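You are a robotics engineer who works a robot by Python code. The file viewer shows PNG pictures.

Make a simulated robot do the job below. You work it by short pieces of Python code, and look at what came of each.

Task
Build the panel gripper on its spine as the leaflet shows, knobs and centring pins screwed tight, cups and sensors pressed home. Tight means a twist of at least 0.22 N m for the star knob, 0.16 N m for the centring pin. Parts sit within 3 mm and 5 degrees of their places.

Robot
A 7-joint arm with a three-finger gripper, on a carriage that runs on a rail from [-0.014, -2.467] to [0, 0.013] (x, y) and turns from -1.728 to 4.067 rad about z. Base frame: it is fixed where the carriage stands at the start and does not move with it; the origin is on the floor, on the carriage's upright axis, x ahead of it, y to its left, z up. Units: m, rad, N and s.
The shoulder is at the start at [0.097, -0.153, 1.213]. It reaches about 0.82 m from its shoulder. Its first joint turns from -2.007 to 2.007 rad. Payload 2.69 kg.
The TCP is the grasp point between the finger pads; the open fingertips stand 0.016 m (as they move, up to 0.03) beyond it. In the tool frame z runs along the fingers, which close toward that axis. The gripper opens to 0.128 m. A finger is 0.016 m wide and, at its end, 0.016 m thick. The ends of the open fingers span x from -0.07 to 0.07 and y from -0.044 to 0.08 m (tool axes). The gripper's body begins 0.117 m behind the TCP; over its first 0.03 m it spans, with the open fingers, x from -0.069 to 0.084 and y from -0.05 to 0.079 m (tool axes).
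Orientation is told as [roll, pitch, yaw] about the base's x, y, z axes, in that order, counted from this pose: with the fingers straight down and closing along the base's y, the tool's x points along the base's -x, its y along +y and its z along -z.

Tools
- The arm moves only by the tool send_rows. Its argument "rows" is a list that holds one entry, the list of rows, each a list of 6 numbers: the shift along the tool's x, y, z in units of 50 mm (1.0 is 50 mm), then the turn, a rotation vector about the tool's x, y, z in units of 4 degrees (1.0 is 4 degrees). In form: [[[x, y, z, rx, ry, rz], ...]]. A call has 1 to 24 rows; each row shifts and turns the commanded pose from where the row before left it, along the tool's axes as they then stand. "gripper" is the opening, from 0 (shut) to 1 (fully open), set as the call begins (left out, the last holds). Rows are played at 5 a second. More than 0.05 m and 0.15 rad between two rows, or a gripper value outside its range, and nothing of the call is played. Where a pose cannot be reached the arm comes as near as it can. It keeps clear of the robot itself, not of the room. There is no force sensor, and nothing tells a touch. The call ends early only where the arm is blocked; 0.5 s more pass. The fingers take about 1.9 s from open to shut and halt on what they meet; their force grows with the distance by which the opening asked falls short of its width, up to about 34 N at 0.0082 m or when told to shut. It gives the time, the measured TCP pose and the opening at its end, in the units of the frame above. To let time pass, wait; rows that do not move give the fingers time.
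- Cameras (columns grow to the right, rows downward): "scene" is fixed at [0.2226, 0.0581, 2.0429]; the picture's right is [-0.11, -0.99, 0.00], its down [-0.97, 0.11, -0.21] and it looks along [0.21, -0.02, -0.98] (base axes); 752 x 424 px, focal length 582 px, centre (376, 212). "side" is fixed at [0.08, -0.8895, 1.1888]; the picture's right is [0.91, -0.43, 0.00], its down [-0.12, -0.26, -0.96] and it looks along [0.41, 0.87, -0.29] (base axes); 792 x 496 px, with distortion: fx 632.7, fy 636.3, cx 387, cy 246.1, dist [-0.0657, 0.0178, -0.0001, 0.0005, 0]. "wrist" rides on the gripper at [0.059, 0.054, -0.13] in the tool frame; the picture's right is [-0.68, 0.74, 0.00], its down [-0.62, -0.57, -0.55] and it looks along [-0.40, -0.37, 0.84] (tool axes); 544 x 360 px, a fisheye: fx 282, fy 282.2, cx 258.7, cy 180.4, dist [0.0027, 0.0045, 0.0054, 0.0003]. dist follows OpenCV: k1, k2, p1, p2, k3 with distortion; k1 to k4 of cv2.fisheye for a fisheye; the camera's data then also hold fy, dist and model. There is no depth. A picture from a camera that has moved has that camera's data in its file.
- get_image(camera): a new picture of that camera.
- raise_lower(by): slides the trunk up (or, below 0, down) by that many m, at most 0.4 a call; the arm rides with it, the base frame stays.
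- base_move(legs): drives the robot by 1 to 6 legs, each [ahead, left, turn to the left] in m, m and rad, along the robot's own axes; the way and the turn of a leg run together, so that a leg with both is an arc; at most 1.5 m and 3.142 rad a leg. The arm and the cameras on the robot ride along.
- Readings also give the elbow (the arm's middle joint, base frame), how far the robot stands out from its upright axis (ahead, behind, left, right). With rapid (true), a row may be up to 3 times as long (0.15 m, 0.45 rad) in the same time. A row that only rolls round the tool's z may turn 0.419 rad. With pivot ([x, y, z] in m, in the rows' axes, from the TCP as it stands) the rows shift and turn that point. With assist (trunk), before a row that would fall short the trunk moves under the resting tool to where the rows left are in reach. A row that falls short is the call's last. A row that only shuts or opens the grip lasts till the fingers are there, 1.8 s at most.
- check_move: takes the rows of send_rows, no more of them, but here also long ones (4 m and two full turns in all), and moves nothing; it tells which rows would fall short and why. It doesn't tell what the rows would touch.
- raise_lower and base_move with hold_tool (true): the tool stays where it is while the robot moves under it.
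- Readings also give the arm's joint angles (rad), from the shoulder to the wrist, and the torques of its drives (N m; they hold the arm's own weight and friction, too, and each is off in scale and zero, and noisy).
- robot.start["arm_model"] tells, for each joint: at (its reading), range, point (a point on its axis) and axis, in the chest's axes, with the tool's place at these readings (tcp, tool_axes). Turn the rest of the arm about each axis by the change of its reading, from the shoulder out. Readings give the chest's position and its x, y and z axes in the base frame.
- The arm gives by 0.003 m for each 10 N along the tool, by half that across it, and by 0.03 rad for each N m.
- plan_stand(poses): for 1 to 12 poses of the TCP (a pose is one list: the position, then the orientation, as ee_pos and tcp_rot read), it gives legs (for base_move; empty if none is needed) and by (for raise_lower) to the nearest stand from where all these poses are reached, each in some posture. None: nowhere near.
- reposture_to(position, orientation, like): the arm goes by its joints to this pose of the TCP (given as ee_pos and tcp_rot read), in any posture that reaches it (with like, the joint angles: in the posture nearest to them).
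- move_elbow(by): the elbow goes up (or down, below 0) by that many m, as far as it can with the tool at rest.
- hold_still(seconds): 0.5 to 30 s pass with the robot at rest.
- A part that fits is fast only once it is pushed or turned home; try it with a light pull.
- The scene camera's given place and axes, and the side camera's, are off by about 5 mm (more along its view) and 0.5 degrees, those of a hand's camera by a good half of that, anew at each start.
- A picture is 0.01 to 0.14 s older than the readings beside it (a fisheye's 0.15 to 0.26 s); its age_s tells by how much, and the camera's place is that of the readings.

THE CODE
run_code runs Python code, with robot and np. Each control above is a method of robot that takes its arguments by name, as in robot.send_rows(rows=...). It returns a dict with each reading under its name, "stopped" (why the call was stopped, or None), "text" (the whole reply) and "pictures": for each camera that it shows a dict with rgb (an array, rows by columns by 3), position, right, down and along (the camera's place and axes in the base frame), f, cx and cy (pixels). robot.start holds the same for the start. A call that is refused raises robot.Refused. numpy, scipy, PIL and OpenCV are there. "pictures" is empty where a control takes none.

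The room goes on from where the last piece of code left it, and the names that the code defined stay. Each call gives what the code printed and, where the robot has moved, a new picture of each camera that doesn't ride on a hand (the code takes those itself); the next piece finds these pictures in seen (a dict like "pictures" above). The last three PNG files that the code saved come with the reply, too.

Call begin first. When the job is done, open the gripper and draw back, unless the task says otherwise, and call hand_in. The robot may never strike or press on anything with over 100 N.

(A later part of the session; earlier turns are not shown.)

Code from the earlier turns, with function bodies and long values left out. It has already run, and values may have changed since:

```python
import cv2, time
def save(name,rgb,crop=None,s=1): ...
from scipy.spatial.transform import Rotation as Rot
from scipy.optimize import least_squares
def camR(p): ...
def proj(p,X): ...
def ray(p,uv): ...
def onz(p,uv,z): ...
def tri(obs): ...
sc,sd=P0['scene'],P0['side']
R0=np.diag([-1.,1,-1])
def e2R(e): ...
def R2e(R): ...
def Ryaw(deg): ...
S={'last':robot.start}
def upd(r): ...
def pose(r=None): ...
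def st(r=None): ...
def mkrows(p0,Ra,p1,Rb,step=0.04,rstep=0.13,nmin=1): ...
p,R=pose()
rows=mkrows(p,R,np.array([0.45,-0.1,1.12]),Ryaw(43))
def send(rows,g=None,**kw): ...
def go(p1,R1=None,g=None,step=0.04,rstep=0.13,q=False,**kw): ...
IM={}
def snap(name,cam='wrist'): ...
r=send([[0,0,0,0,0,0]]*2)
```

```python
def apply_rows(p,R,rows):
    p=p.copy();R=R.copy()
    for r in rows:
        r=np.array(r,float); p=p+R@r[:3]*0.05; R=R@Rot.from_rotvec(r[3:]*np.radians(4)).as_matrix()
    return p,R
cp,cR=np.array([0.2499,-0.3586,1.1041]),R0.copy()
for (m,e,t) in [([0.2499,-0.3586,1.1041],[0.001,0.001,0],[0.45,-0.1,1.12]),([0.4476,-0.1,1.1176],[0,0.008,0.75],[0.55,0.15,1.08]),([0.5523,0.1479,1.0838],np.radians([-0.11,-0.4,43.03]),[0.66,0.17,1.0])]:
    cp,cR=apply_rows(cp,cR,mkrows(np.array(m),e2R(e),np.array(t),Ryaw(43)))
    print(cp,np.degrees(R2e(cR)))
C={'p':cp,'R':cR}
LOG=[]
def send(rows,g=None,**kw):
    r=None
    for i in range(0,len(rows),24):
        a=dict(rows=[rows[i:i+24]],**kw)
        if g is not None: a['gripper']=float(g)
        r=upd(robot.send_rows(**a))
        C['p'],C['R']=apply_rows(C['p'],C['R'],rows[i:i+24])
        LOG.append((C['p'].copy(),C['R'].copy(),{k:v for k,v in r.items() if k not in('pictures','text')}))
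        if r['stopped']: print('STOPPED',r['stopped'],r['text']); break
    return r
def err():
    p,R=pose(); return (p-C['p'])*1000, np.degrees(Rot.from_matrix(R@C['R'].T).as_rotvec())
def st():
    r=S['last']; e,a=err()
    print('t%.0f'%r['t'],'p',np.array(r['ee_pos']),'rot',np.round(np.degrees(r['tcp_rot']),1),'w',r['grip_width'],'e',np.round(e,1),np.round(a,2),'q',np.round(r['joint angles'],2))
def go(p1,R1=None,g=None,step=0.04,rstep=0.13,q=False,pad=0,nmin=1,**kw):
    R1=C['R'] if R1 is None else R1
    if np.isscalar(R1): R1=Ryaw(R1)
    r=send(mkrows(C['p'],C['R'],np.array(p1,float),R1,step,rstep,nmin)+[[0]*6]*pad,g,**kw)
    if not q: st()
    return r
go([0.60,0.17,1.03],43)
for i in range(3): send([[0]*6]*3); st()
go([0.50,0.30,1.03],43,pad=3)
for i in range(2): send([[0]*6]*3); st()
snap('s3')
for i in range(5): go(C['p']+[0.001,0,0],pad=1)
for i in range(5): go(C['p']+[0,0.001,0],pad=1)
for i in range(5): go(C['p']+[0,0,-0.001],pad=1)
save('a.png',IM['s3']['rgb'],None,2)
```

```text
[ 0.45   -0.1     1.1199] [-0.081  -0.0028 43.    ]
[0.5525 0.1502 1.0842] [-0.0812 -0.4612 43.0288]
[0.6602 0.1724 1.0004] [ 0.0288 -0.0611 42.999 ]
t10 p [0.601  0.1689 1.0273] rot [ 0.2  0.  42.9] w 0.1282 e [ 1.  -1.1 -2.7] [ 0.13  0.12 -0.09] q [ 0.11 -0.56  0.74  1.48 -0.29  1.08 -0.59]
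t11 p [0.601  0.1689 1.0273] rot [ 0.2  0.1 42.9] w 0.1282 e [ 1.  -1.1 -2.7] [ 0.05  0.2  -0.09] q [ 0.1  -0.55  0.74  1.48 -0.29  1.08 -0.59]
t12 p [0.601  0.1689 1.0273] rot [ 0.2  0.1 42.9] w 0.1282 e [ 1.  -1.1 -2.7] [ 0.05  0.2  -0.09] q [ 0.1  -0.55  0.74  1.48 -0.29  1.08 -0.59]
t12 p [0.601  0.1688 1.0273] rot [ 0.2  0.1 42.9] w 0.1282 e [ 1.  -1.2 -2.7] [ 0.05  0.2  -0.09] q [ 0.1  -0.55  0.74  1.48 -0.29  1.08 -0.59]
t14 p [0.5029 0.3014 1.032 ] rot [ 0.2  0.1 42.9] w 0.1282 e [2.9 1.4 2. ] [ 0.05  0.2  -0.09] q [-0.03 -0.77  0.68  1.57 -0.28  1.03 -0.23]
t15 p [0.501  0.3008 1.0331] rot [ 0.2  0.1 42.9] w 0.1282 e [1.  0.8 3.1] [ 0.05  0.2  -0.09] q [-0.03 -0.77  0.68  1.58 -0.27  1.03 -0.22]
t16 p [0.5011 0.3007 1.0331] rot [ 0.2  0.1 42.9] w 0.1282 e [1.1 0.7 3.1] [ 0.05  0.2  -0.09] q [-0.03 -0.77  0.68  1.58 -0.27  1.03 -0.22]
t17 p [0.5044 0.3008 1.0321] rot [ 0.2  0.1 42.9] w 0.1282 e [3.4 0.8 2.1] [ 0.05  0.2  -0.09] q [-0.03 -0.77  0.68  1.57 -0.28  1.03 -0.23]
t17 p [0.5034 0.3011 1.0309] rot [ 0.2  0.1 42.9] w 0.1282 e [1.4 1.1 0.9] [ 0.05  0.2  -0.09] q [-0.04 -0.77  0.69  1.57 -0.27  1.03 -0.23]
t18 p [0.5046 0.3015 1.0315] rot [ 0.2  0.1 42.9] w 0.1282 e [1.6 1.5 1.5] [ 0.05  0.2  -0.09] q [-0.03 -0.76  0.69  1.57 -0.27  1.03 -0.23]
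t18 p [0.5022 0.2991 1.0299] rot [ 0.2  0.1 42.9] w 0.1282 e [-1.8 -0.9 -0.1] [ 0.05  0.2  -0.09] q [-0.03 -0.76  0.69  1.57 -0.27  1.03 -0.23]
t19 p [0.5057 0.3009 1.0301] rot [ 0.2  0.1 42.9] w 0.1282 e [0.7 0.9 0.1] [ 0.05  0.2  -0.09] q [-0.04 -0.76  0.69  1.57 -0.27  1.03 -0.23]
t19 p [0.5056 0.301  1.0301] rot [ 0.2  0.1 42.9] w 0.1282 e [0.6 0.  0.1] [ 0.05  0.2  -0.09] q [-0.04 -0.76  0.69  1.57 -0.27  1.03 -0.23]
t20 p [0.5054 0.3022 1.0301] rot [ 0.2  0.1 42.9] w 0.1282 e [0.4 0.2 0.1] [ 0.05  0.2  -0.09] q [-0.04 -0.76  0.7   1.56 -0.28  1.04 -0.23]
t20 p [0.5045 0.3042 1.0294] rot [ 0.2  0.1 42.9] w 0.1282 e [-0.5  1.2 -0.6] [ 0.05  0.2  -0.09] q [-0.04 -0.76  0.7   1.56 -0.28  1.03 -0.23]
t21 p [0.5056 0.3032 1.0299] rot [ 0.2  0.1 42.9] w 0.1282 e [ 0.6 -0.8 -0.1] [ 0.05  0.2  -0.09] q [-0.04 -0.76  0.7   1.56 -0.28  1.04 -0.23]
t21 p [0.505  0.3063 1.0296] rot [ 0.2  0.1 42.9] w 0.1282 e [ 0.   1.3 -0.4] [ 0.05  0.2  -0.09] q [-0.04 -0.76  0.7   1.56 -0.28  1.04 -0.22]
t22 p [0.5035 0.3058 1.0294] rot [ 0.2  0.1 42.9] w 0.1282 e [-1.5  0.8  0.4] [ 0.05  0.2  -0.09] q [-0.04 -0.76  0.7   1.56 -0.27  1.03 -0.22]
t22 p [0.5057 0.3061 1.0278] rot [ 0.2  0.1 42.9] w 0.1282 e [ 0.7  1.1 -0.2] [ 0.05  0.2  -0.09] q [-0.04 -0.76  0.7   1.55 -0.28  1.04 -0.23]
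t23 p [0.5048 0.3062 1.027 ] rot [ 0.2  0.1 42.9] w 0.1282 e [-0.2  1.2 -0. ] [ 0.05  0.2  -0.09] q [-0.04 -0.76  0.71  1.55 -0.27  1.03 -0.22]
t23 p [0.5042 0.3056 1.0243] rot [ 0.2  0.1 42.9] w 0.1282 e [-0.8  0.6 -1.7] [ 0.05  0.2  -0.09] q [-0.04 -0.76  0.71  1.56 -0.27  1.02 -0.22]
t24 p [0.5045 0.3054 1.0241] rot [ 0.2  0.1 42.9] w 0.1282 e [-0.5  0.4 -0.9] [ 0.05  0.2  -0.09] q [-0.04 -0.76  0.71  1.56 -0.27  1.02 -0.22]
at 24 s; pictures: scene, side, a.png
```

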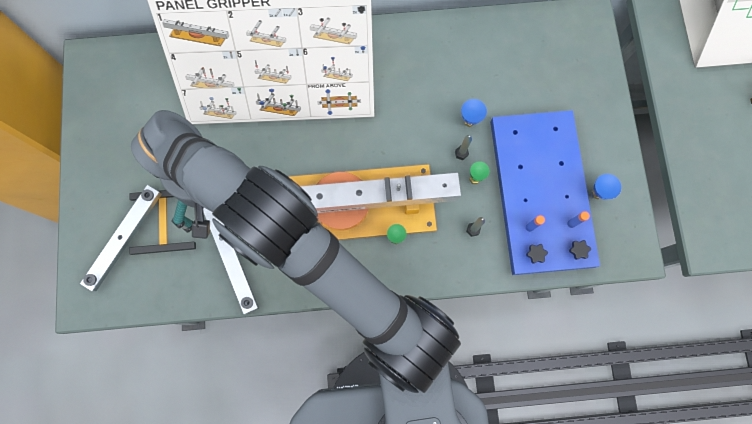

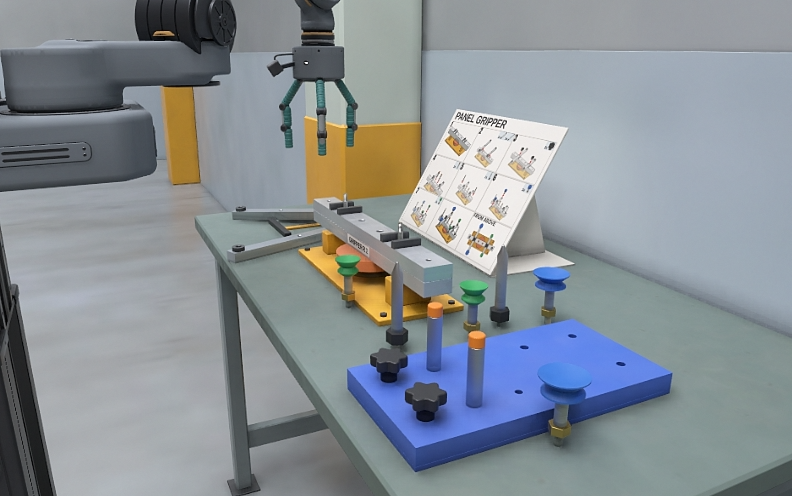

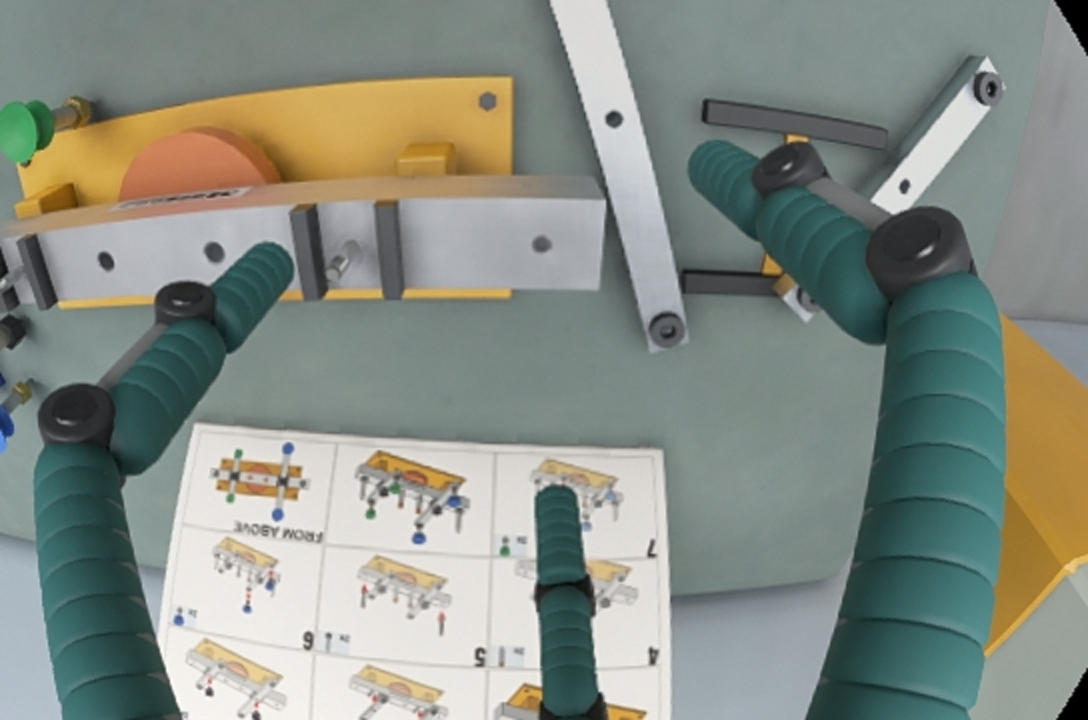

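```python
def gray(p): return cv2.cvtColor(p['rgb'],cv2.COLOR_RGB2GRAY).astype(np.float32)
def track(pa,pb,uv,win=21):
    a=cv2.cvtColor(pa['rgb'],cv2.COLOR_RGB2GRAY); b=cv2.cvtColor(pb['rgb'],cv2.COLOR_RGB2GRAY)
    q,s,e=cv2.calcOpticalFlowPyrLK(a,b,np.array(uv,np.float32).reshape(-1,1,2),None,winSize=(win,win),maxLevel=2,criteria=(3,50,0.001))
    return q.reshape(-1,2)
def snap(name,cam='wrist'):
    r=robot.get_image(camera=cam); p=r['pictures'][cam]
    if 'ee_pos' in r: upd(r)
    p['tcp'],p['R']=pose(); p['w']=S['last']['grip_width']; p['cp']=C['p'].copy(); p['cR']=C['R'].copy(); IM[name]=p; return p
go([0.50,0.30,1.03],43,pad=4)
a=snap('t0')
g=gray(a); 
uv=cv2.goodFeaturesToTrack(g,30,0.05,8,mask=cv2.rectangle(np.zeros(g.shape,np.uint8),(150,90),(305,155),255,-1)).reshape(-1,2)
print(len(uv))
X=onz(a,uv,0.895)
for i,d in enumerate([[1,0,0]]*4+[[0,1,0]]*4+[[-1,0,0]]*4+[[0,-1,0]]*4):
    go(C['p']+np.array(d)*0.001,pad=3,q=True)
    b=snap('tt'); q=track(a,b,uv)
    f=lambda t:(proj(a,X-t)-q).ravel()
    t=least_squares(f,np.zeros(3),loss='soft_l1',f_scale=0.1).x
    print('cmd',np.round((C['p']-a['cp'])*1000,1),'meas',np.round((b['tcp']-a['cp'])*1000,1),'vis',np.round(t*1000,2), np.round((b['position']-b['tcp'])*1000,1))
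```

```text
t25 p [0.4996 0.3001 1.029 ] rot [ 0.2  0.1 42.9] w 0.1282 e [-0.4  0.1 -1. ] [ 0.05  0.2  -0.09] q [-0.03 -0.78  0.68  1.59 -0.27  1.01 -0.22]
14
cmd [1. 0. 0.] meas [ 0.1 -0.3 -1.6] vis [ 1.56  1.28 -0.72] [-78.7  -0.3 132.6]
cmd [2. 0. 0.] meas [ 0.2 -0.3 -1.6] vis [1.25 0.88 0.11] [-78.7  -0.3 132.6]
cmd [3. 0. 0.] meas [ 2.5 -0.3  0.7] vis [2.42 0.95 1.18] [-80.7  -0.6 129.8]
cmd [4. 0. 0.] meas [ 2.4  0.8 -0.2] vis [3.73 1.8  0.53] [-79.2  -1.2 133.2]
cmd [4. 1. 0.] meas [4.9 2.2 0.7] vis [4.83 2.64 0.35] [-79.3  -0.9 131. ]
cmd [4. 2. 0.] meas [4.9 2.2 0.6] vis [4.75 2.68 0.47] [-79.3  -0.9 131.1]
cmd [4. 3. 0.] meas [4.4 3.2 0. ] vis [5.04 3.59 0.26] [-79.2  -1.3 131. ]
cmd [4. 4. 0.] meas [ 3.9  3.6 -0.1] vis [ 5.32  4.6  -0.19] [-79.   -1.  132.2]
cmd [3. 4. 0.] meas [ 3.   4.4 -0.8] vis [4.27 4.78 0.35] [-79.8  -1.4 132.2]
cmd [2. 4. 0.] meas [2.3 5.4 0.8] vis [ 3.22  4.95 -0.47] [-80.   -3.1 131.2]
cmd [1. 4. 0.] meas [1.7 5.1 0. ] vis [ 2.11  5.1  -0.4 ] [-79.3  -2.  132.1]
cmd [0. 4. 0.] meas [0.6 5.3 0.7] vis [ 1.1   5.2  -0.19] [-78.9  -2.  130.9]
cmd [0. 3. 0.] meas [ 1.   3.8 -1.4] vis [ 0.9   4.02 -1.25] [-79.3  -1.3 132.8]
cmd [0. 2. 0.] meas [ 0.6  2.2 -1. ] vis [ 0.72  2.97 -0.88] [-79.   -0.7 131.4]
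cmd [0. 1. 0.] meas [-0.1  1.8 -1.5] vis [ 0.66  2.08 -1.1 ] [-79.2  -1.7 131.5]
cmd [0. 0. 0.] meas [-0.7  1.9 -0.7] vis [ 0.19  0.96 -0.11] [-78.8  -1.2 131.2]
at 39 s; pictures: scene, side
```

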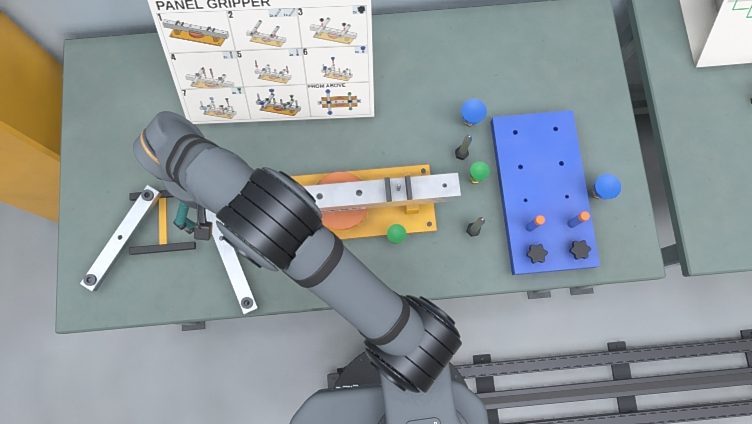

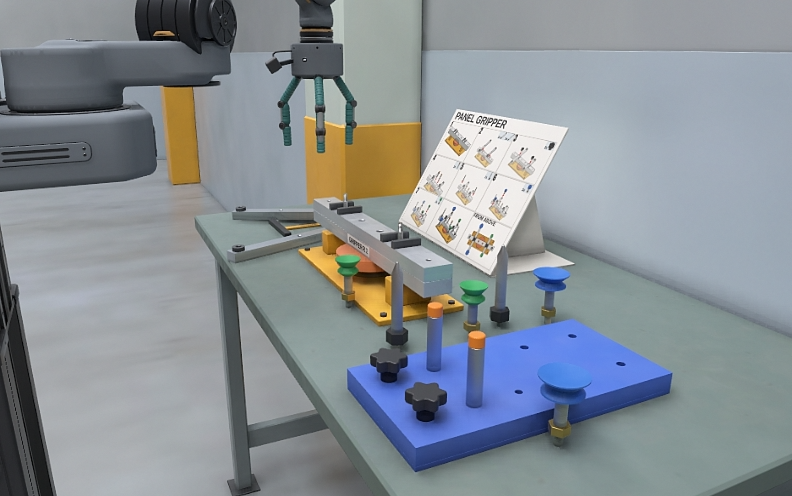

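```python
def mosaic(ims,nc=2,s=1):
    ims=[i if s==1 else cv2.resize(i,None,fx=s,fy=s,interpolation=cv2.INTER_CUBIC) for i in ims]
    h=max(i.shape[0] for i in ims); w=max(i.shape[1] for i in ims)
    nr=(len(ims)+nc-1)//nc; M=np.zeros((nr*h,nc*w,3),np.uint8)
    for k,i in enumerate(ims): M[(k//nc)*h:(k//nc)*h+i.shape[0],(k%nc)*w:(k%nc)*w+i.shape[1]]=i
    return M
views=[([0.52,0.34,1.0],0),([0.50,0.30,1.0],-70),([0.50,0.27,1.0],-130),([0.50,0.13,1.0],-135),([0.51,0.0,1.0],-140),([0.50,-0.10,1.0],-135),
([0.50,-0.08,1.0],-60),([0.52,0.08,1.0],-45),([0.53,0.2,1.0],30),([0.53,0.26,1.0],130),([0.52,0.10,1.0],130),([0.52,-0.04,1.0],120),([0.53,-0.06,1.0],43),([0.54,0.06,1.0],43)]
V=[]
for i,(p,y) in enumerate(views):
    y0=np.degrees(R2e(C['R'])[2])
    go(p,y,pad=4,rstep=0.14)
    snap('v%d'%i); V.append('v%d'%i)
save('a.png',mosaic([IM[k]['rgb'] for k in V[:9]],3))
save('b.png',mosaic([IM[k]['rgb'] for k in V[9:]],3))
```

```text
t41 p [0.5187 0.3388 0.9998] rot [-0.2 -0.1 -0.1] w 0.1282 e [-1.3 -1.2 -0.2] [-0.17 -0.06 -0.06] q [-0.16 -0.64  0.83  1.43 -0.28  1.03  0.53]
t44 p [0.4975 0.2997 0.9989] rot [  0.1   0.2 -70.1] w 0.1282 e [-2.5 -0.3 -1.1] [ 0.18  0.   -0.07] q [-0.15 -0.63  0.71  1.7  -0.22  0.86  1.77]
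t47 p [0.4997 0.2712 0.9992] rot [  -0.1    0.1 -129.9] w 0.1282 e [-0.3  1.2 -0.8] [0.08 0.01 0.11] q [-0.13 -0.59  0.66  1.8  -0.2   0.79  2.78]
t48 p [0.4985 0.1296 1.0013] rot [   0.     0.2 -135. ] w 0.1282 e [-1.5 -0.4  1.3] [ 0.12 -0.12 -0.05] q [ 0.1  -0.58  0.52  2.11 -0.15  0.59  2.68]
t50 p [0.5084 0.0019 1.0031] rot [   0.2   -0.1 -139.7] w 0.1282 e [-1.6  1.9  3.1] [-0.21 -0.1   0.26] q [ 0.31 -0.48  0.48  2.18 -0.15  0.56  2.47]
t52 p [ 0.4969 -0.1014  1.001 ] rot [   0.1    0.1 -135.3] w 0.1282 e [-3.1 -1.4  1. ] [-0.   -0.08 -0.28] q [ 0.5  -0.42  0.47  2.19 -0.14  0.55  2.14]
t54 p [ 0.499  -0.0799  1.0001] rot [ -0.1  -0.1 -60. ] w 0.1282 e [-1.   0.1  0.1] [-0.16  0.04  0.01] q [ 0.64 -0.68  0.51  2.13 -0.16  0.58  0.95]
t57 p [0.5153 0.0805 0.9992] rot [ -0.2   0.1 -45.2] w 0.1282 e [-4.7  0.5 -0.8] [-0.04  0.2  -0.21] q [ 0.35 -0.76  0.56  2.01 -0.17  0.66  1.03]
t59 p [0.5305 0.2011 1.0018] rot [-0.1  0.1 29.8] w 0.1282 e [0.5 1.1 1.8] [-0.16  0.04 -0.21] q [ 0.18 -0.81  0.69  1.73 -0.22  0.84 -0.11]
t63 p [0.5281 0.2601 1.0002] rot [ -0.1   0.2 129.8] w 0.1282 e [-1.9  0.1  0.2] [-0.1  -0.23 -0.22] q [ 0.15 -0.89  0.78  1.54 -0.26  0.95 -1.78]
t65 p [0.5202 0.0992 0.9997] rot [ -0.1   0.1 129.8] w 0.1282 e [ 0.2 -0.8 -0.3] [-0.01 -0.16 -0.22] q [ 0.47 -0.96  0.62  1.89 -0.19  0.72 -1.96]
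t67 p [ 0.5174 -0.0386  1.001 ] rot [  0.2   0.1 120. ] w 0.1282 e [-2.6  1.4  1. ] [-0.21  0.14 -0.02] q [ 0.68 -0.87  0.57  2.   -0.18  0.67 -2.08]
t70 p [ 0.5288 -0.0599  0.9993] rot [ 0.  -0.1 42.9] w 0.1282 e [-1.2  0.1 -0.7] [ 0.04 -0.04 -0.09] q [ 0.62 -0.71  0.57  1.99 -0.17  0.67 -0.83]
t71 p [0.5397 0.061  0.9979] rot [ 0.  -0.1 42.9] w 0.1282 e [-0.3  1.  -2.1] [ 0.04 -0.04 -0.09] q [ 0.4  -0.76  0.61  1.92 -0.18  0.72 -0.58]
at 71 s; pictures: scene, side, a.png, b.png
```

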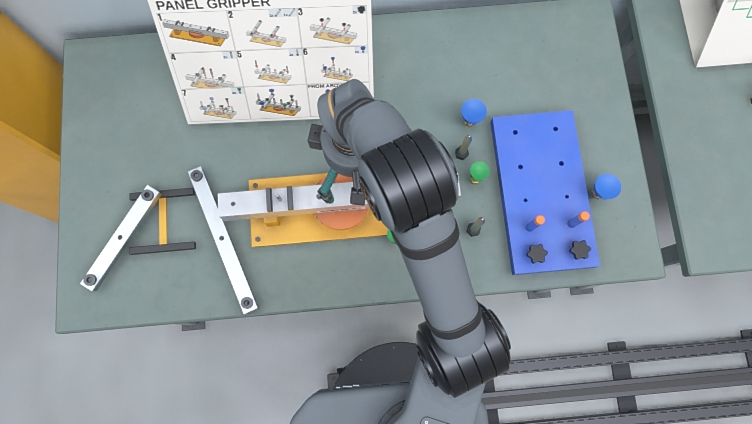

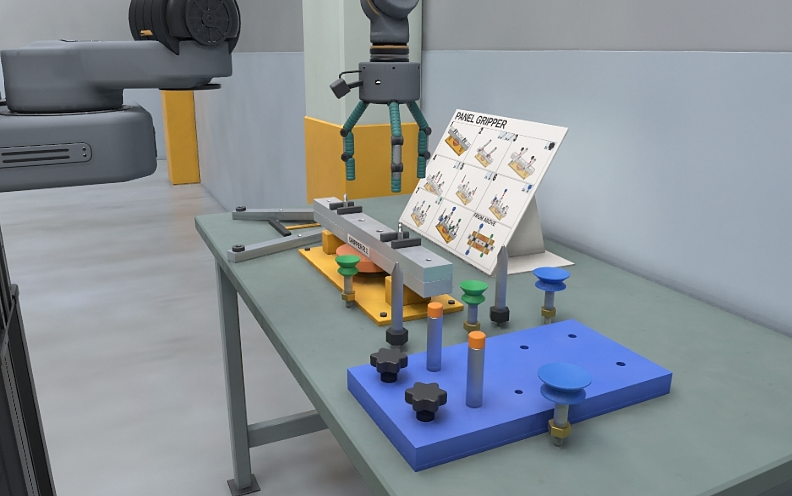

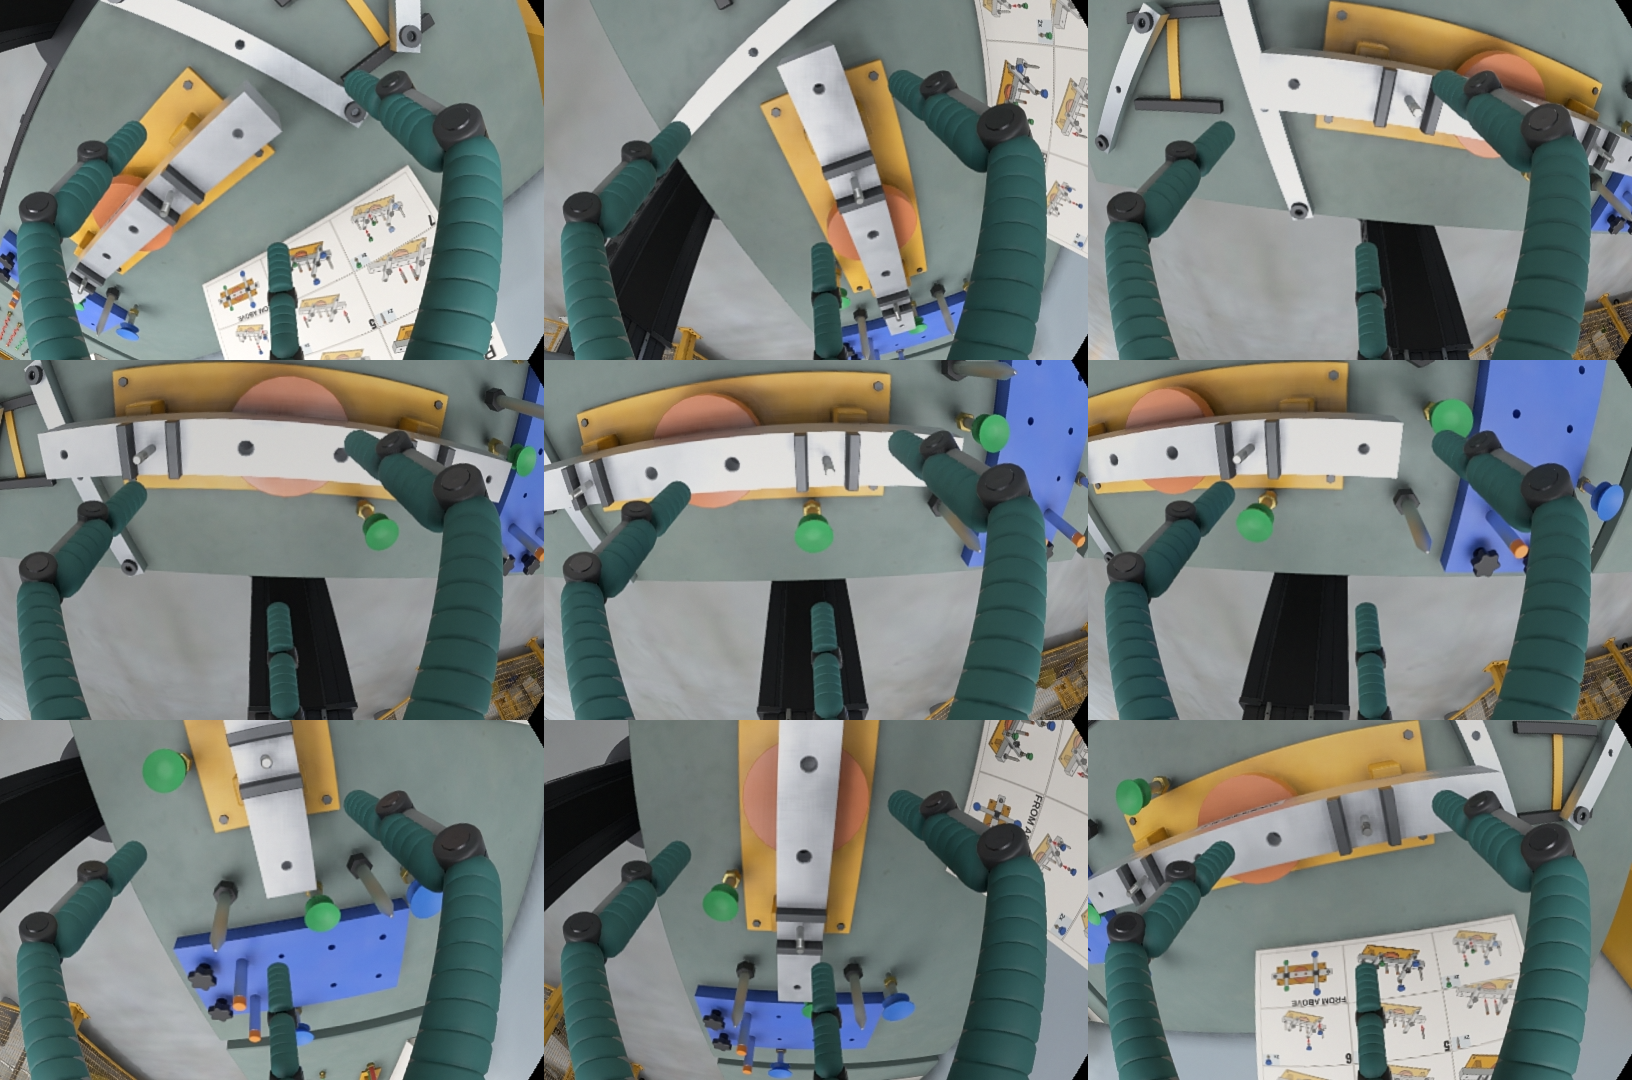

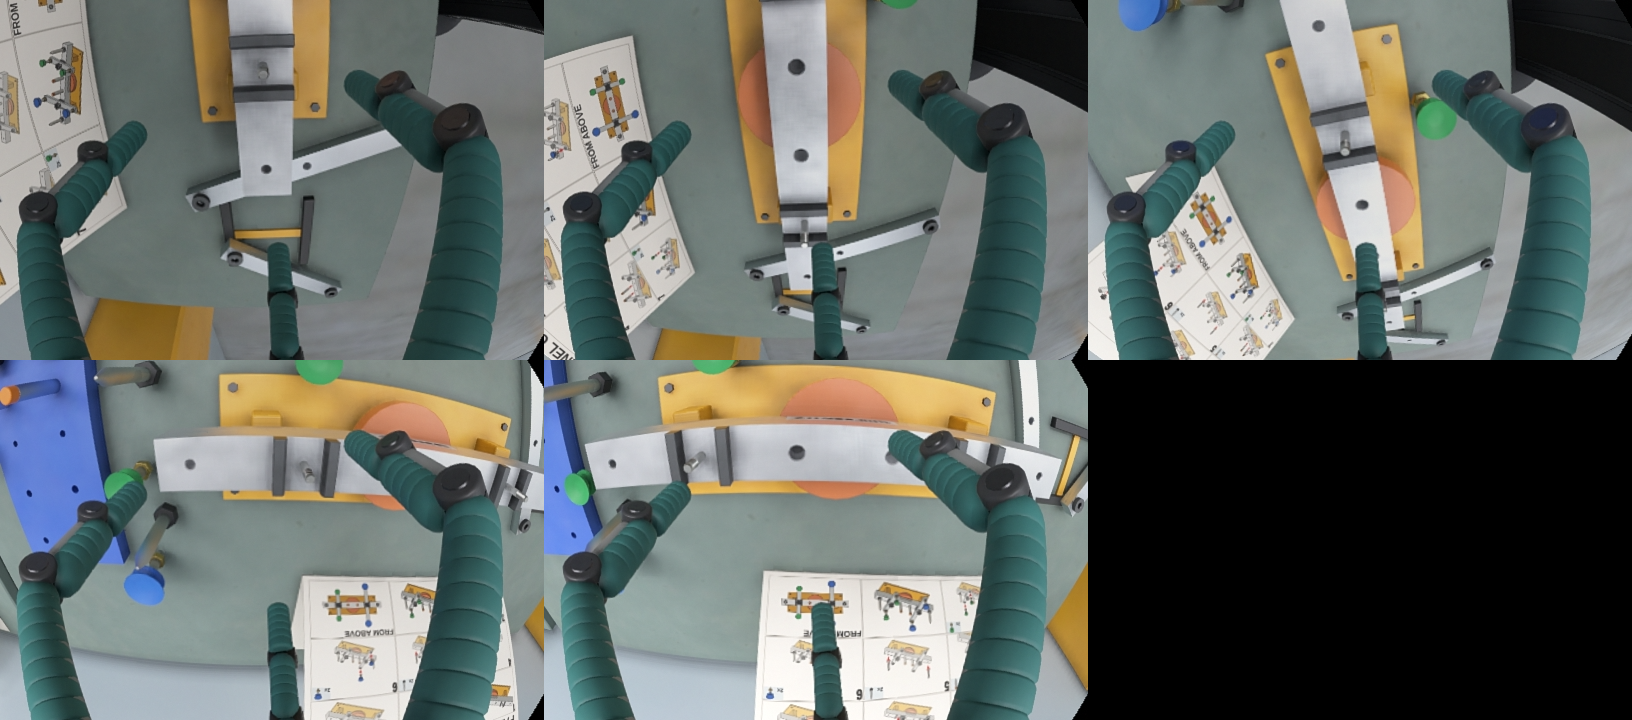

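```python
views=[([0.62,-0.19,1.0],43),([0.60,-0.2,1.0],-45),([0.57,-0.22,1.0],-120),([0.45,-0.2,1.0],-130),([0.42,-0.33,1.0],-130),([0.45,-0.42,1.0],-50),([0.40,-0.33,1.0],0),([0.47,-0.38,1.0],50),([0.45,-0.28,1.0],115),
([0.47,-0.17,1.0],43),([0.44,-0.01,1.0],0),([0.44,0.36,0.99],43),([0.42,0.42,0.97],130),([0.44,0.54,0.95],120),([0.46,0.55,0.95],43),([0.42,0.52,0.95],-40),([0.42,0.50,0.95],-110),([0.40,0.38,0.99],-110)]
n0=len(V)
for i,(p,y) in enumerate(views):
    go(p,y,pad=5,rstep=0.14)
    k='v%d'%(n0+i); snap(k); V.append(k)
save('a.png',mosaic([IM[k]['rgb'] for k in V[n0:n0+9]],3))
save('b.png',mosaic([IM[k]['rgb'] for k in V[n0+9:]],3))
```

```text
t74 p [ 0.62   -0.1893  1.0007] rot [ 0.  -0.1 42.9] w 0.1282 e [0.  0.7 0.7] [ 0.04 -0.04 -0.09] q [ 0.61 -0.38  0.84  1.4  -0.28  1.06 -1.26]
t77 p [ 0.5995 -0.1993  1.0001] rot [  0.2   0.  -45. ] w 0.1282 e [-0.5  0.7  0.1] [ 0.16 -0.16  0.02] q [ 0.53 -0.24  0.78  1.54 -0.25  0.96  0.23]
t80 p [ 0.5677 -0.2193  0.9988] rot [  -0.2   -0.1 -120.3] w 0.1282 e [-2.3  0.7 -1.2] [ 0.04  0.18 -0.26] q [ 0.4   0.    0.71  1.69 -0.23  0.86  1.46]
t82 p [ 0.4523 -0.1997  0.9986] rot [  -0.1    0.2 -130.1] w 0.1282 e [ 2.3  0.3 -1.4] [ 0.17 -0.07 -0.06] q [ 0.46  0.02  0.45  2.27 -0.12  0.49  1.65]
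t84 p [ 0.4195 -0.3279  0.9968] rot [  -0.1    0.2 -130.1] w 0.1282 e [-0.5  2.1 -3.2] [ 0.17 -0.07 -0.06] q [ 0.68  0.09  0.55  2.05 -0.15  0.62  1.33]
t87 p [ 0.4469 -0.418   0.9999] rot [ -0.2   0.  -50.1] w 0.1282 e [-3.1  2.  -0.1] [-0.15  0.18 -0.13] q [ 0.92 -0.13  0.76  1.58 -0.25  0.93 -0.16]
t90 p [ 0.3989 -0.329   0.9996] rot [ 0.2 -0.1 -0.2] w 0.1282 e [-1.1  1.  -0.4] [ 0.17 -0.06 -0.23] q [ 1.05 -0.41  0.53  2.08 -0.15  0.61 -0.8 ]
t92 p [ 0.4668 -0.3775  1.0001] rot [ 0.1  0.1 49.8] w 0.1282 e [-3.2  2.5  0.1] [-0.01  0.08 -0.21] q [ 1.05 -0.42  0.74  1.62 -0.24  0.9  -1.74]
t95 p [ 0.4484 -0.2803  1.0001] rot [  0.    0.1 114.9] w 0.1282 e [-1.6 -0.3  0.1] [-0.05 -0.02 -0.06] q [ 1.11 -0.7   0.59  1.96 -0.18  0.69 -2.6 ]
t98 p [ 0.4696 -0.172   0.9994] rot [-0.1 -0.1 43. ] w 0.1282 e [-0.4 -2.  -0.6] [-0.   -0.08  0.03] q [ 0.89 -0.74  0.52  2.12 -0.15  0.58 -1.05]
t100 p [ 0.4388 -0.0103  0.9978] rot [-0.1 -0.1 -0.3] w 0.1282 e [-1.2 -0.3 -2.2] [-0.11 -0.11 -0.29] q [ 0.55 -0.84  0.4   2.4  -0.11  0.4   0.21]
t103 p [0.4379 0.362  0.987 ] rot [ 0.   0.1 43. ] w 0.1282 e [-2.1  2.  -3. ] [-0.04  0.04  0.03] q [-0.18 -0.8   0.75  1.67 -0.22  0.84  0.01]
t107 p [0.4229 0.4203 0.9704] rot [  0.1   0.  129.7] w 0.1282 e [2.9 0.3 0.4] [-0.04  0.04 -0.28] q [-0.26 -0.8   0.88  1.47 -0.24  0.92 -1.45]
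t108 p [0.4417 0.5372 0.9503] rot [  0.    0.1 119.9] w 0.1282 e [ 1.7 -2.8  0.3] [-0.1  -0.06 -0.08] q [-0.69 -0.34  1.25  0.74 -0.39  1.37 -1.45]
t112 p [0.46   0.551  0.9511] rot [ 0.1  0.1 42.8] w 0.1282 e [0.  1.  1.1] [ 0.    0.08 -0.2 ] q [-0.93 -0.02  1.43  0.32 -0.5   1.66 -0.3 ]
t115 p [0.4219 0.521  0.9503] rot [  0.2  -0.1 -40. ] w 0.1282 e [1.9 1.  0.3] [ 0.06 -0.2  -0.05] q [-0.72 -0.32  1.11  1.09 -0.3   1.1   1.45]
t118 p [0.4194 0.5024 0.9494] rot [  -0.1    0.2 -110.3] w 0.1282 e [-0.6  2.4 -0.6] [ 0.23 -0.03 -0.29] q [-0.78 -0.22  1.04  1.26 -0.26  0.98  2.67]
t120 p [0.4035 0.3827 0.9885] rot [  -0.1    0.2 -110.3] w 0.1282 e [ 3.5  2.7 -1.5] [ 0.18 -0.01 -0.29] q [-0.64 -0.28  0.64  1.9  -0.18  0.69  2.67]
at 120 s; pictures: scene, side, a.png, b.png
```

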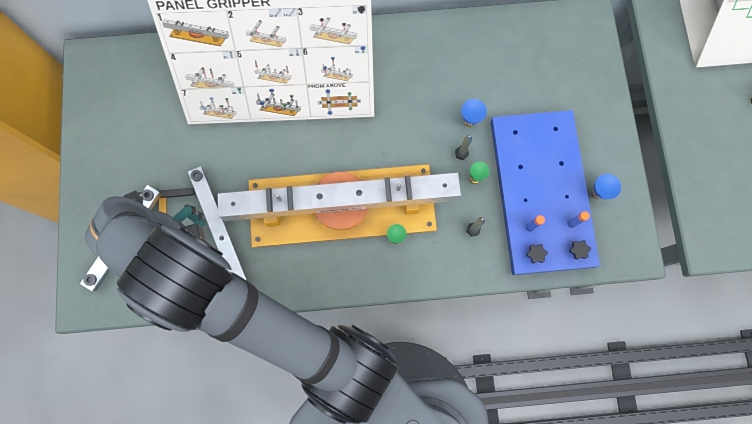

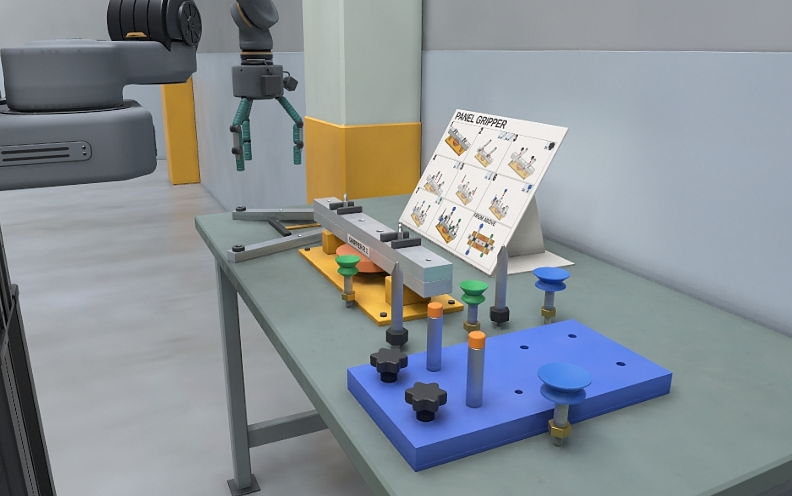

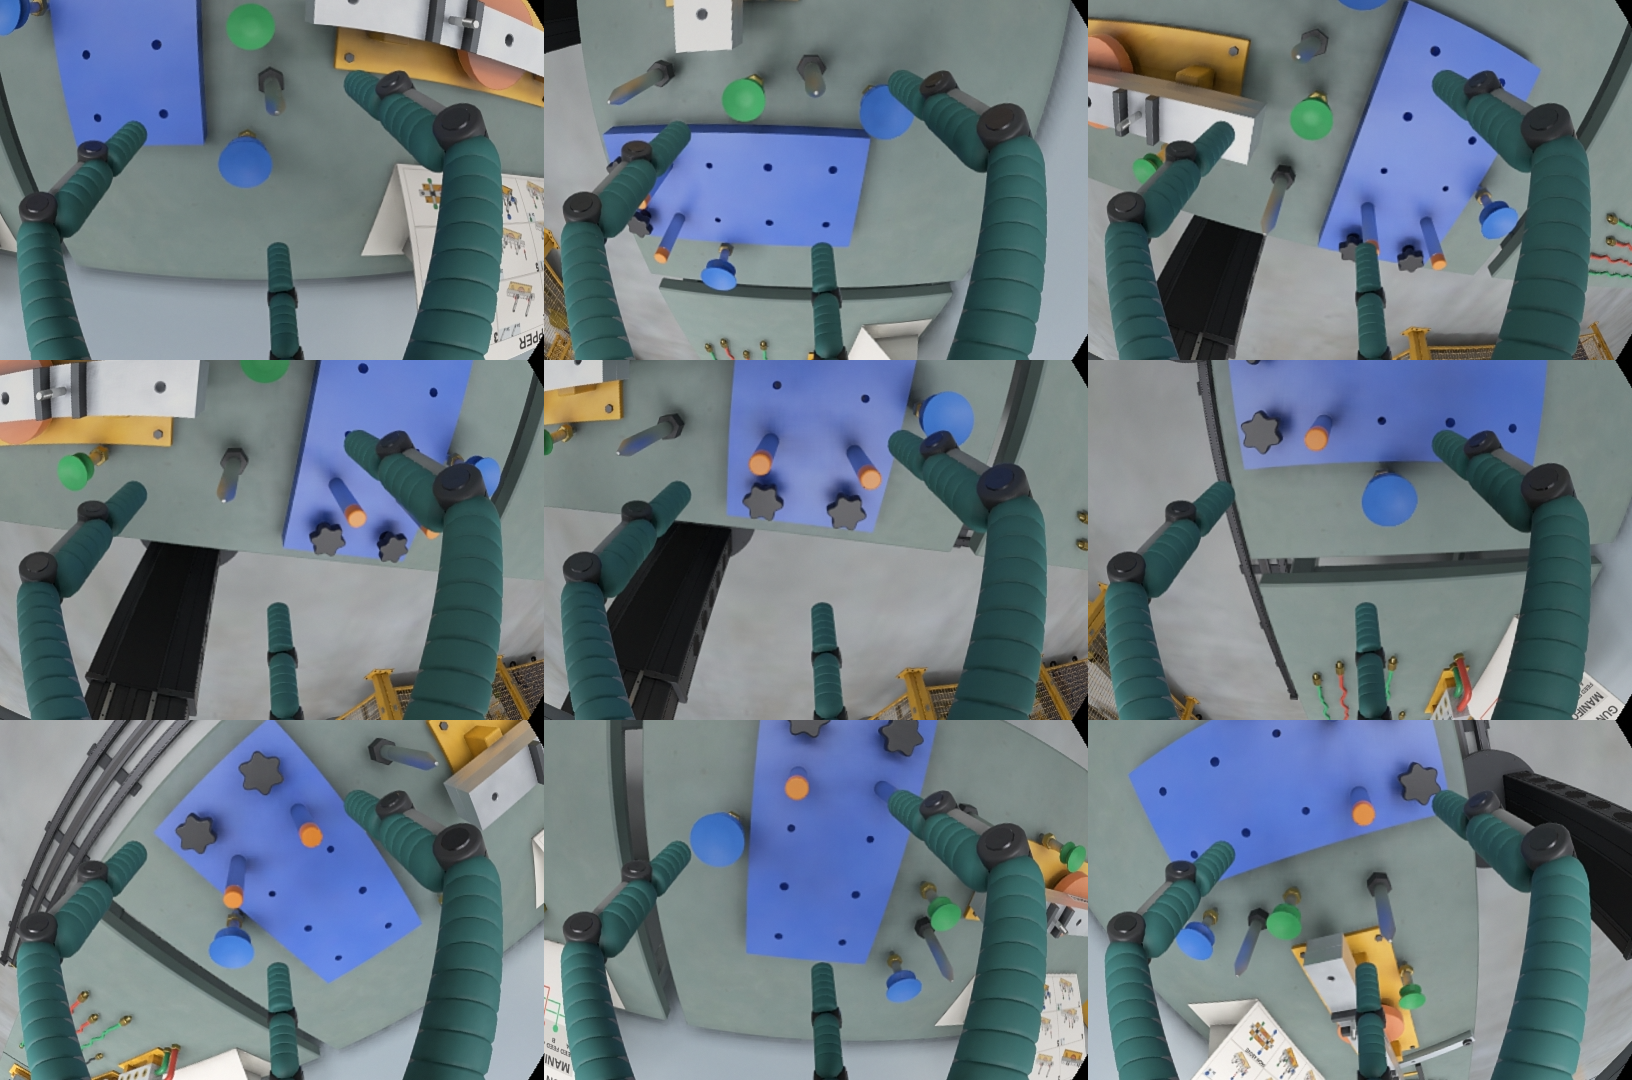

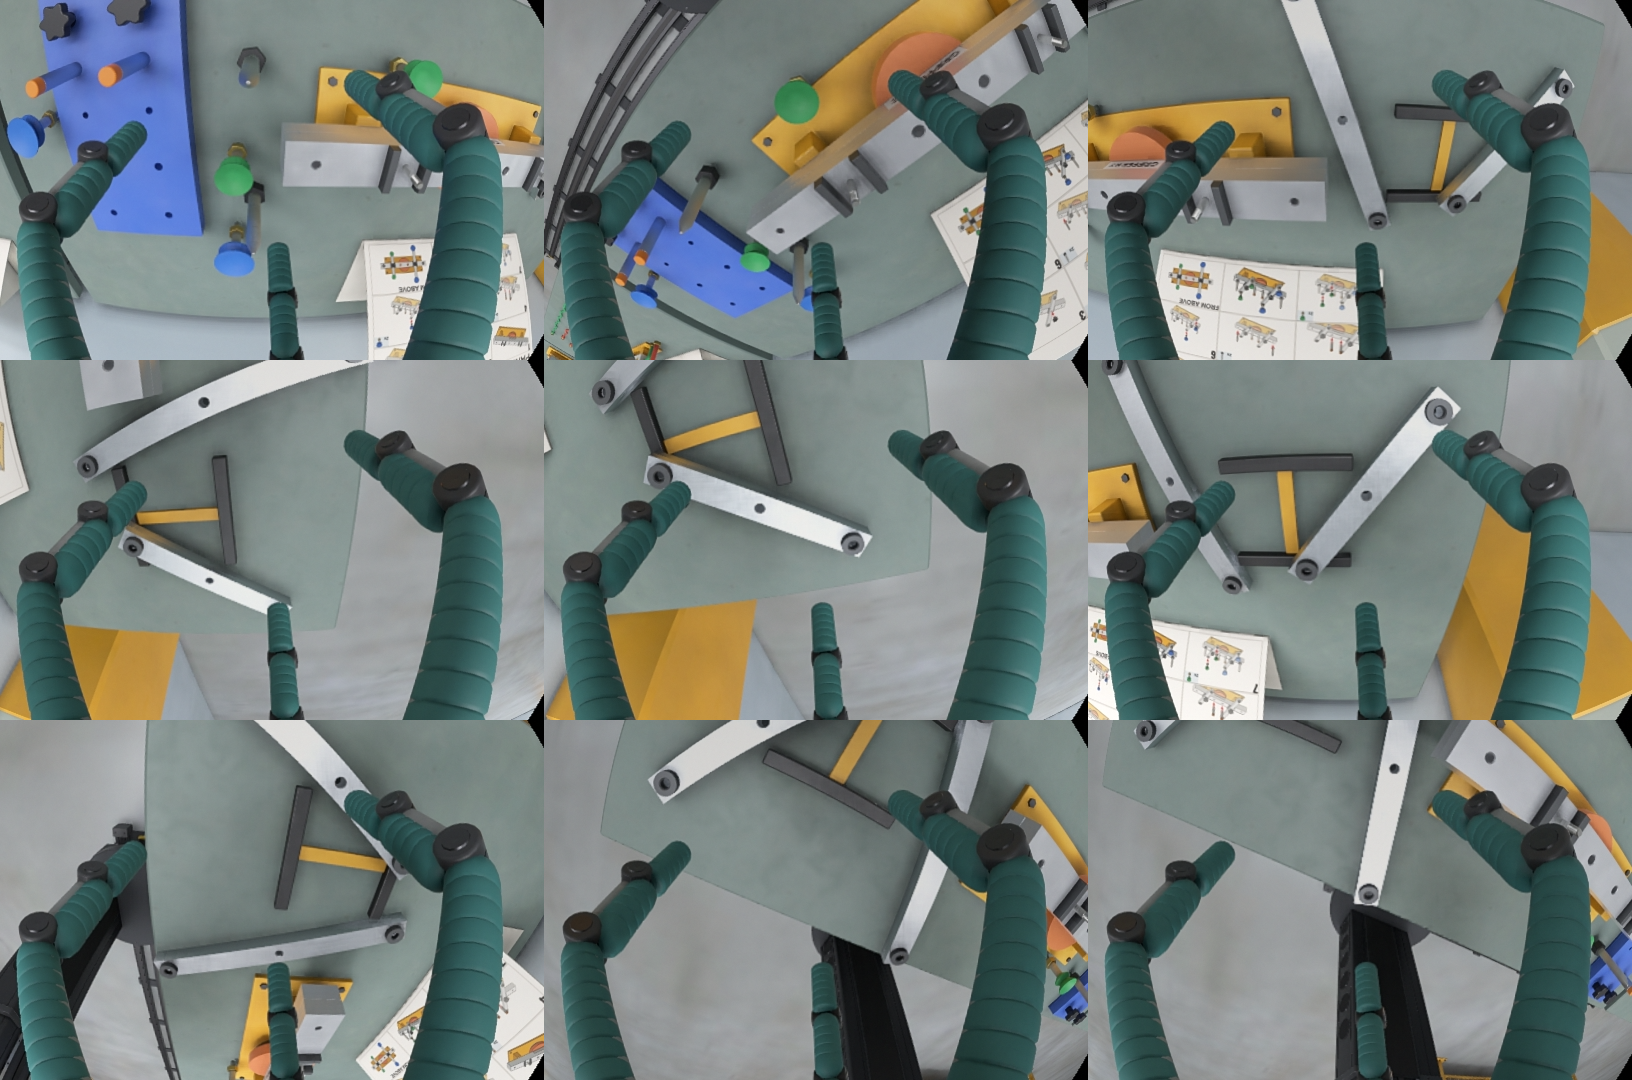

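```python
from scipy import ndimage as ndi
# finger mask (open)
stk=np.array([IM[k]['rgb'] for k in V]).astype(np.float32)
med=np.median(stk,0); mad=np.percentile(np.abs(stk-med).sum(-1),70,axis=0)
teal=(med[...,1]-med[...,0]>22)
dark=(med.max(-1)<75)
FM=ndi.binary_dilation(ndi.binary_closing(teal|dark,iterations=4),iterations=4)
# nominal hand-eye
Rs=[];ts=[]
for k in V:
    p=IM[k]; Rs.append(p['R'].T@camR(p).T); ts.append(p['R'].T@(p['position']-p['tcp']))
HE0=(np.mean(ts,0),Rot.from_matrix(Rs).mean().as_matrix())
print(HE0,np.std(ts,0))
WI={k:IM[V[0]][k] for k in('f','fy','cx','cy','dist','model')}
def mkcam(tp,tR,HE,rgb=None):
    Rc=tR@HE[1]; d=dict(WI); d.update(position=tp+tR@HE[0],right=Rc[:,0],down=Rc[:,1],along=Rc[:,2],rgb=rgb); return d
def rect(p,c,half,res=0.00025,ax=(1,0,0),ay=(0,1,0),mask=None):
    n=int(round(half/res)); g=np.arange(-n,n+1)*res; A,B=np.meshgrid(g,g)
    X=np.array(c)+A[...,None]*np.array(ax)+B[...,None]*np.array(ay)
    uv=proj(p,X.reshape(-1,3)).reshape(2*n+1,2*n+1,2).astype(np.float32)
    im=cv2.remap(p['rgb'],uv[...,0]-PO,uv[...,1]-PO,cv2.INTER_CUBIC)
    h,w=p['rgb'].shape[:2]
    ok=(uv[...,0]>1)&(uv[...,0]<w-2)&(uv[...,1]>1)&(uv[...,1]<h-2)
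    if mask is not None: ok&=cv2.remap(mask.astype(np.uint8),uv[...,0],uv[...,1],cv2.INTER_NEAREST)==0
    return im,ok,n
PO=0.0
def findcirc(p,c,r,search=0.006,mask=None,dr=0.2,pol=0):
    res=max(0.0002,r/40); im,ok,n=rect(p,c,r*(1+dr)+search+0.003,res,mask=mask)
    f=ndi.gaussian_filter(im.astype(np.float32),(0.0004/res,0.0004/res,0))
    gy,gx=np.gradient(f,axis=(0,1))
    th=np.linspace(0,2*np.pi,48,endpoint=False); cs,sn=np.cos(th),np.sin(th)
    s=int(search/res); best=(-1,)
    st_=max(1,int(0.0004/res)); o=np.arange(-s,s+1,st_); OX,OY=np.meshgrid(o,o)
    for rr in r/res*np.linspace(1-dr,1+dr,5):
        xi=np.round(n+OX[...,None]+rr*cs).astype(int); yi=np.round(n+OY[...,None]+rr*sn).astype(int)
        g=gx[yi,xi]*cs[:,None]+gy[yi,xi]*sn[:,None]
        g=np.sqrt(np.linalg.norm(g,axis=-1)) if pol==0 else np.sqrt(np.maximum(pol*g.sum(-1),0))
        sc_=(g*ok[yi,xi]).mean(-1); j=np.unravel_index(sc_.argmax(),sc_.shape)
        if sc_[j]>best[0]: best=(sc_[j],OX[j],OY[j],rr)
    _,x0,y0,rr=best
    for it in range(2):
        d=np.linspace(-1,1,21)*max(0.0012,0.1*r)/res
        xs=n+x0+(rr+d[None])*cs[:,None]; ys=n+y0+(rr+d[None])*sn[:,None]
        G=np.stack([ndi.map_coordinates(gx[...,ch],[ys,xs],order=1)*cs[:,None]+ndi.map_coordinates(gy[...,ch],[ys,xs],order=1)*sn[:,None] for ch in range(3)],-1)
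        G=np.linalg.norm(G,axis=-1) if pol==0 else np.maximum(pol*G.sum(-1),0)
        okk=ndi.map_coordinates(ok.astype(float),[ys,xs],order=1).min(1)>0.99
        if okk.sum()<24: return None
        W=np.maximum(G-0.7*G.max(1,keepdims=True),0)+1e-9; e=rr+(W*d).sum(1)/W.sum(1)
        ex=(x0+e*cs)[okk]; ey=(y0+e*sn)[okk]
        sol=least_squares(lambda v:(np.hypot(ex-v[0],ey-v[1])-v[2])*res*1000,[x0,y0,rr],loss='soft_l1',f_scale=0.15); x0,y0,rr=sol.x
    X=np.array(c)+np.array([x0*res,y0*res,0])
    vis=im.copy(); cv2.circle(vis,(int((n+x0)*16),int((n+y0)*16)),int(rr*16),(255,0,0),1,cv2.LINE_AA,4)
    return dict(X=X,uv=proj(p,X)[0],r=rr*res,rms=float(np.sqrt(np.mean(sol.fun**2))),frac=okk.mean(),g=float(np.percentile(G.max(1)[okk],25)*0.0002/res),vis=cv2.resize(vis,(64,64),interpolation=cv2.INTER_AREA))
L0={'hL':((233,204),.897,.0038,1),'hS1':((319,196),.897,.0055,1),'hS2':((359,193),.897,.0055,1),'hR':((445,185),.897,.0038,1),
'b1':((255,185),.816,.0055,1),'b2':((257,239),.816,.0055,1),'b3':((423,171),.816,.0055,1),'b4':((429,224),.816,.0055,1),
't1':((515,132),.828,.0045,1),'t2':((555,129),.828,.0045,1),'t3':((520,167),.828,.0045,1),'t4':((561,163),.828,.0045,1),'t5':((525,200),.828,.0037,1),'t6':((567,197),.828,.0037,1),
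'sA':((539,220),.910,.008,0),'sB':((584,216),.910,.008,0),'B1':((474,111),.884,.025,0),'B2':((608,186),.884,.025,0),'G1':((479,171),.882,.018,0),'G2':((397,233),.882,.018,0),
'LC':((222,238),.822,.0042,1),'SC':((120,237),.83,.0042,1),'L1':((196.5,175.5),.828,.0105,0),'L2':((247,302.5),.828,.0105,0),'S1':((147,195),.843,.0105,0),'S2':((90,280),.828,.0105,0)}
LM={k:dict(X=onz(sc,v[0],v[1]),r=v[2],pol=v[3]) for k,v in L0.items()}
def detect(k,cam,names=None,search=0.006,mask=FM):
    out={}
    for n in (names or LM):
        l=LM[n]; d=l['X']-cam['position']; dist=np.linalg.norm(d)
        if dist>0.42 or -d[2]/dist<0.62: continue
        uv=proj(cam,l['X'])[0]
        if not(4<uv[0]<540 and 4<uv[1]<356) or (mask is not None and mask[int(uv[1]),int(uv[0])]): continue
        o=findcirc(cam,l['X'],l['r'],search,mask,pol=l['pol'],dr=0.2 if l['r']<0.01 else 0.1)
        if o: out[n]=o
    return out
t0=time.time()
OBS={k:detect(k,mkcam(IM[k]['cp'],IM[k]['cR'],HE0,IM[k]['rgb']),search=0.011) for k in V}
print(time.time()-t0)
def sheet(OBS):
    rows=[]
    for n in LM:
        r=[OBS[k][n]['vis'] for k in OBS if n in OBS[k]][:20]
        r=r+[np.zeros((64,64,3),np.uint8)]*(20-len(r)); im=np.hstack(r); cv2.putText(im,n,(0,12),0,0.5,(255,255,0),1); rows.append(im)
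    return np.vstack(rows)
save('a.png',sheet(OBS)); save('b.png',(med*(1-0.5*FM[...,None])).astype(np.uint8))
```

```text
(array([ 0.059 ,  0.0547, -0.1312]), array([[-0.6761, -0.6161, -0.4041],
       [ 0.7368, -0.5652, -0.3711],
       [ 0.0003, -0.5487,  0.836 ]])) [0.0011 0.0013 0.0007]
26.31832480430603
at 120 s; pictures: a.png, b.png
```

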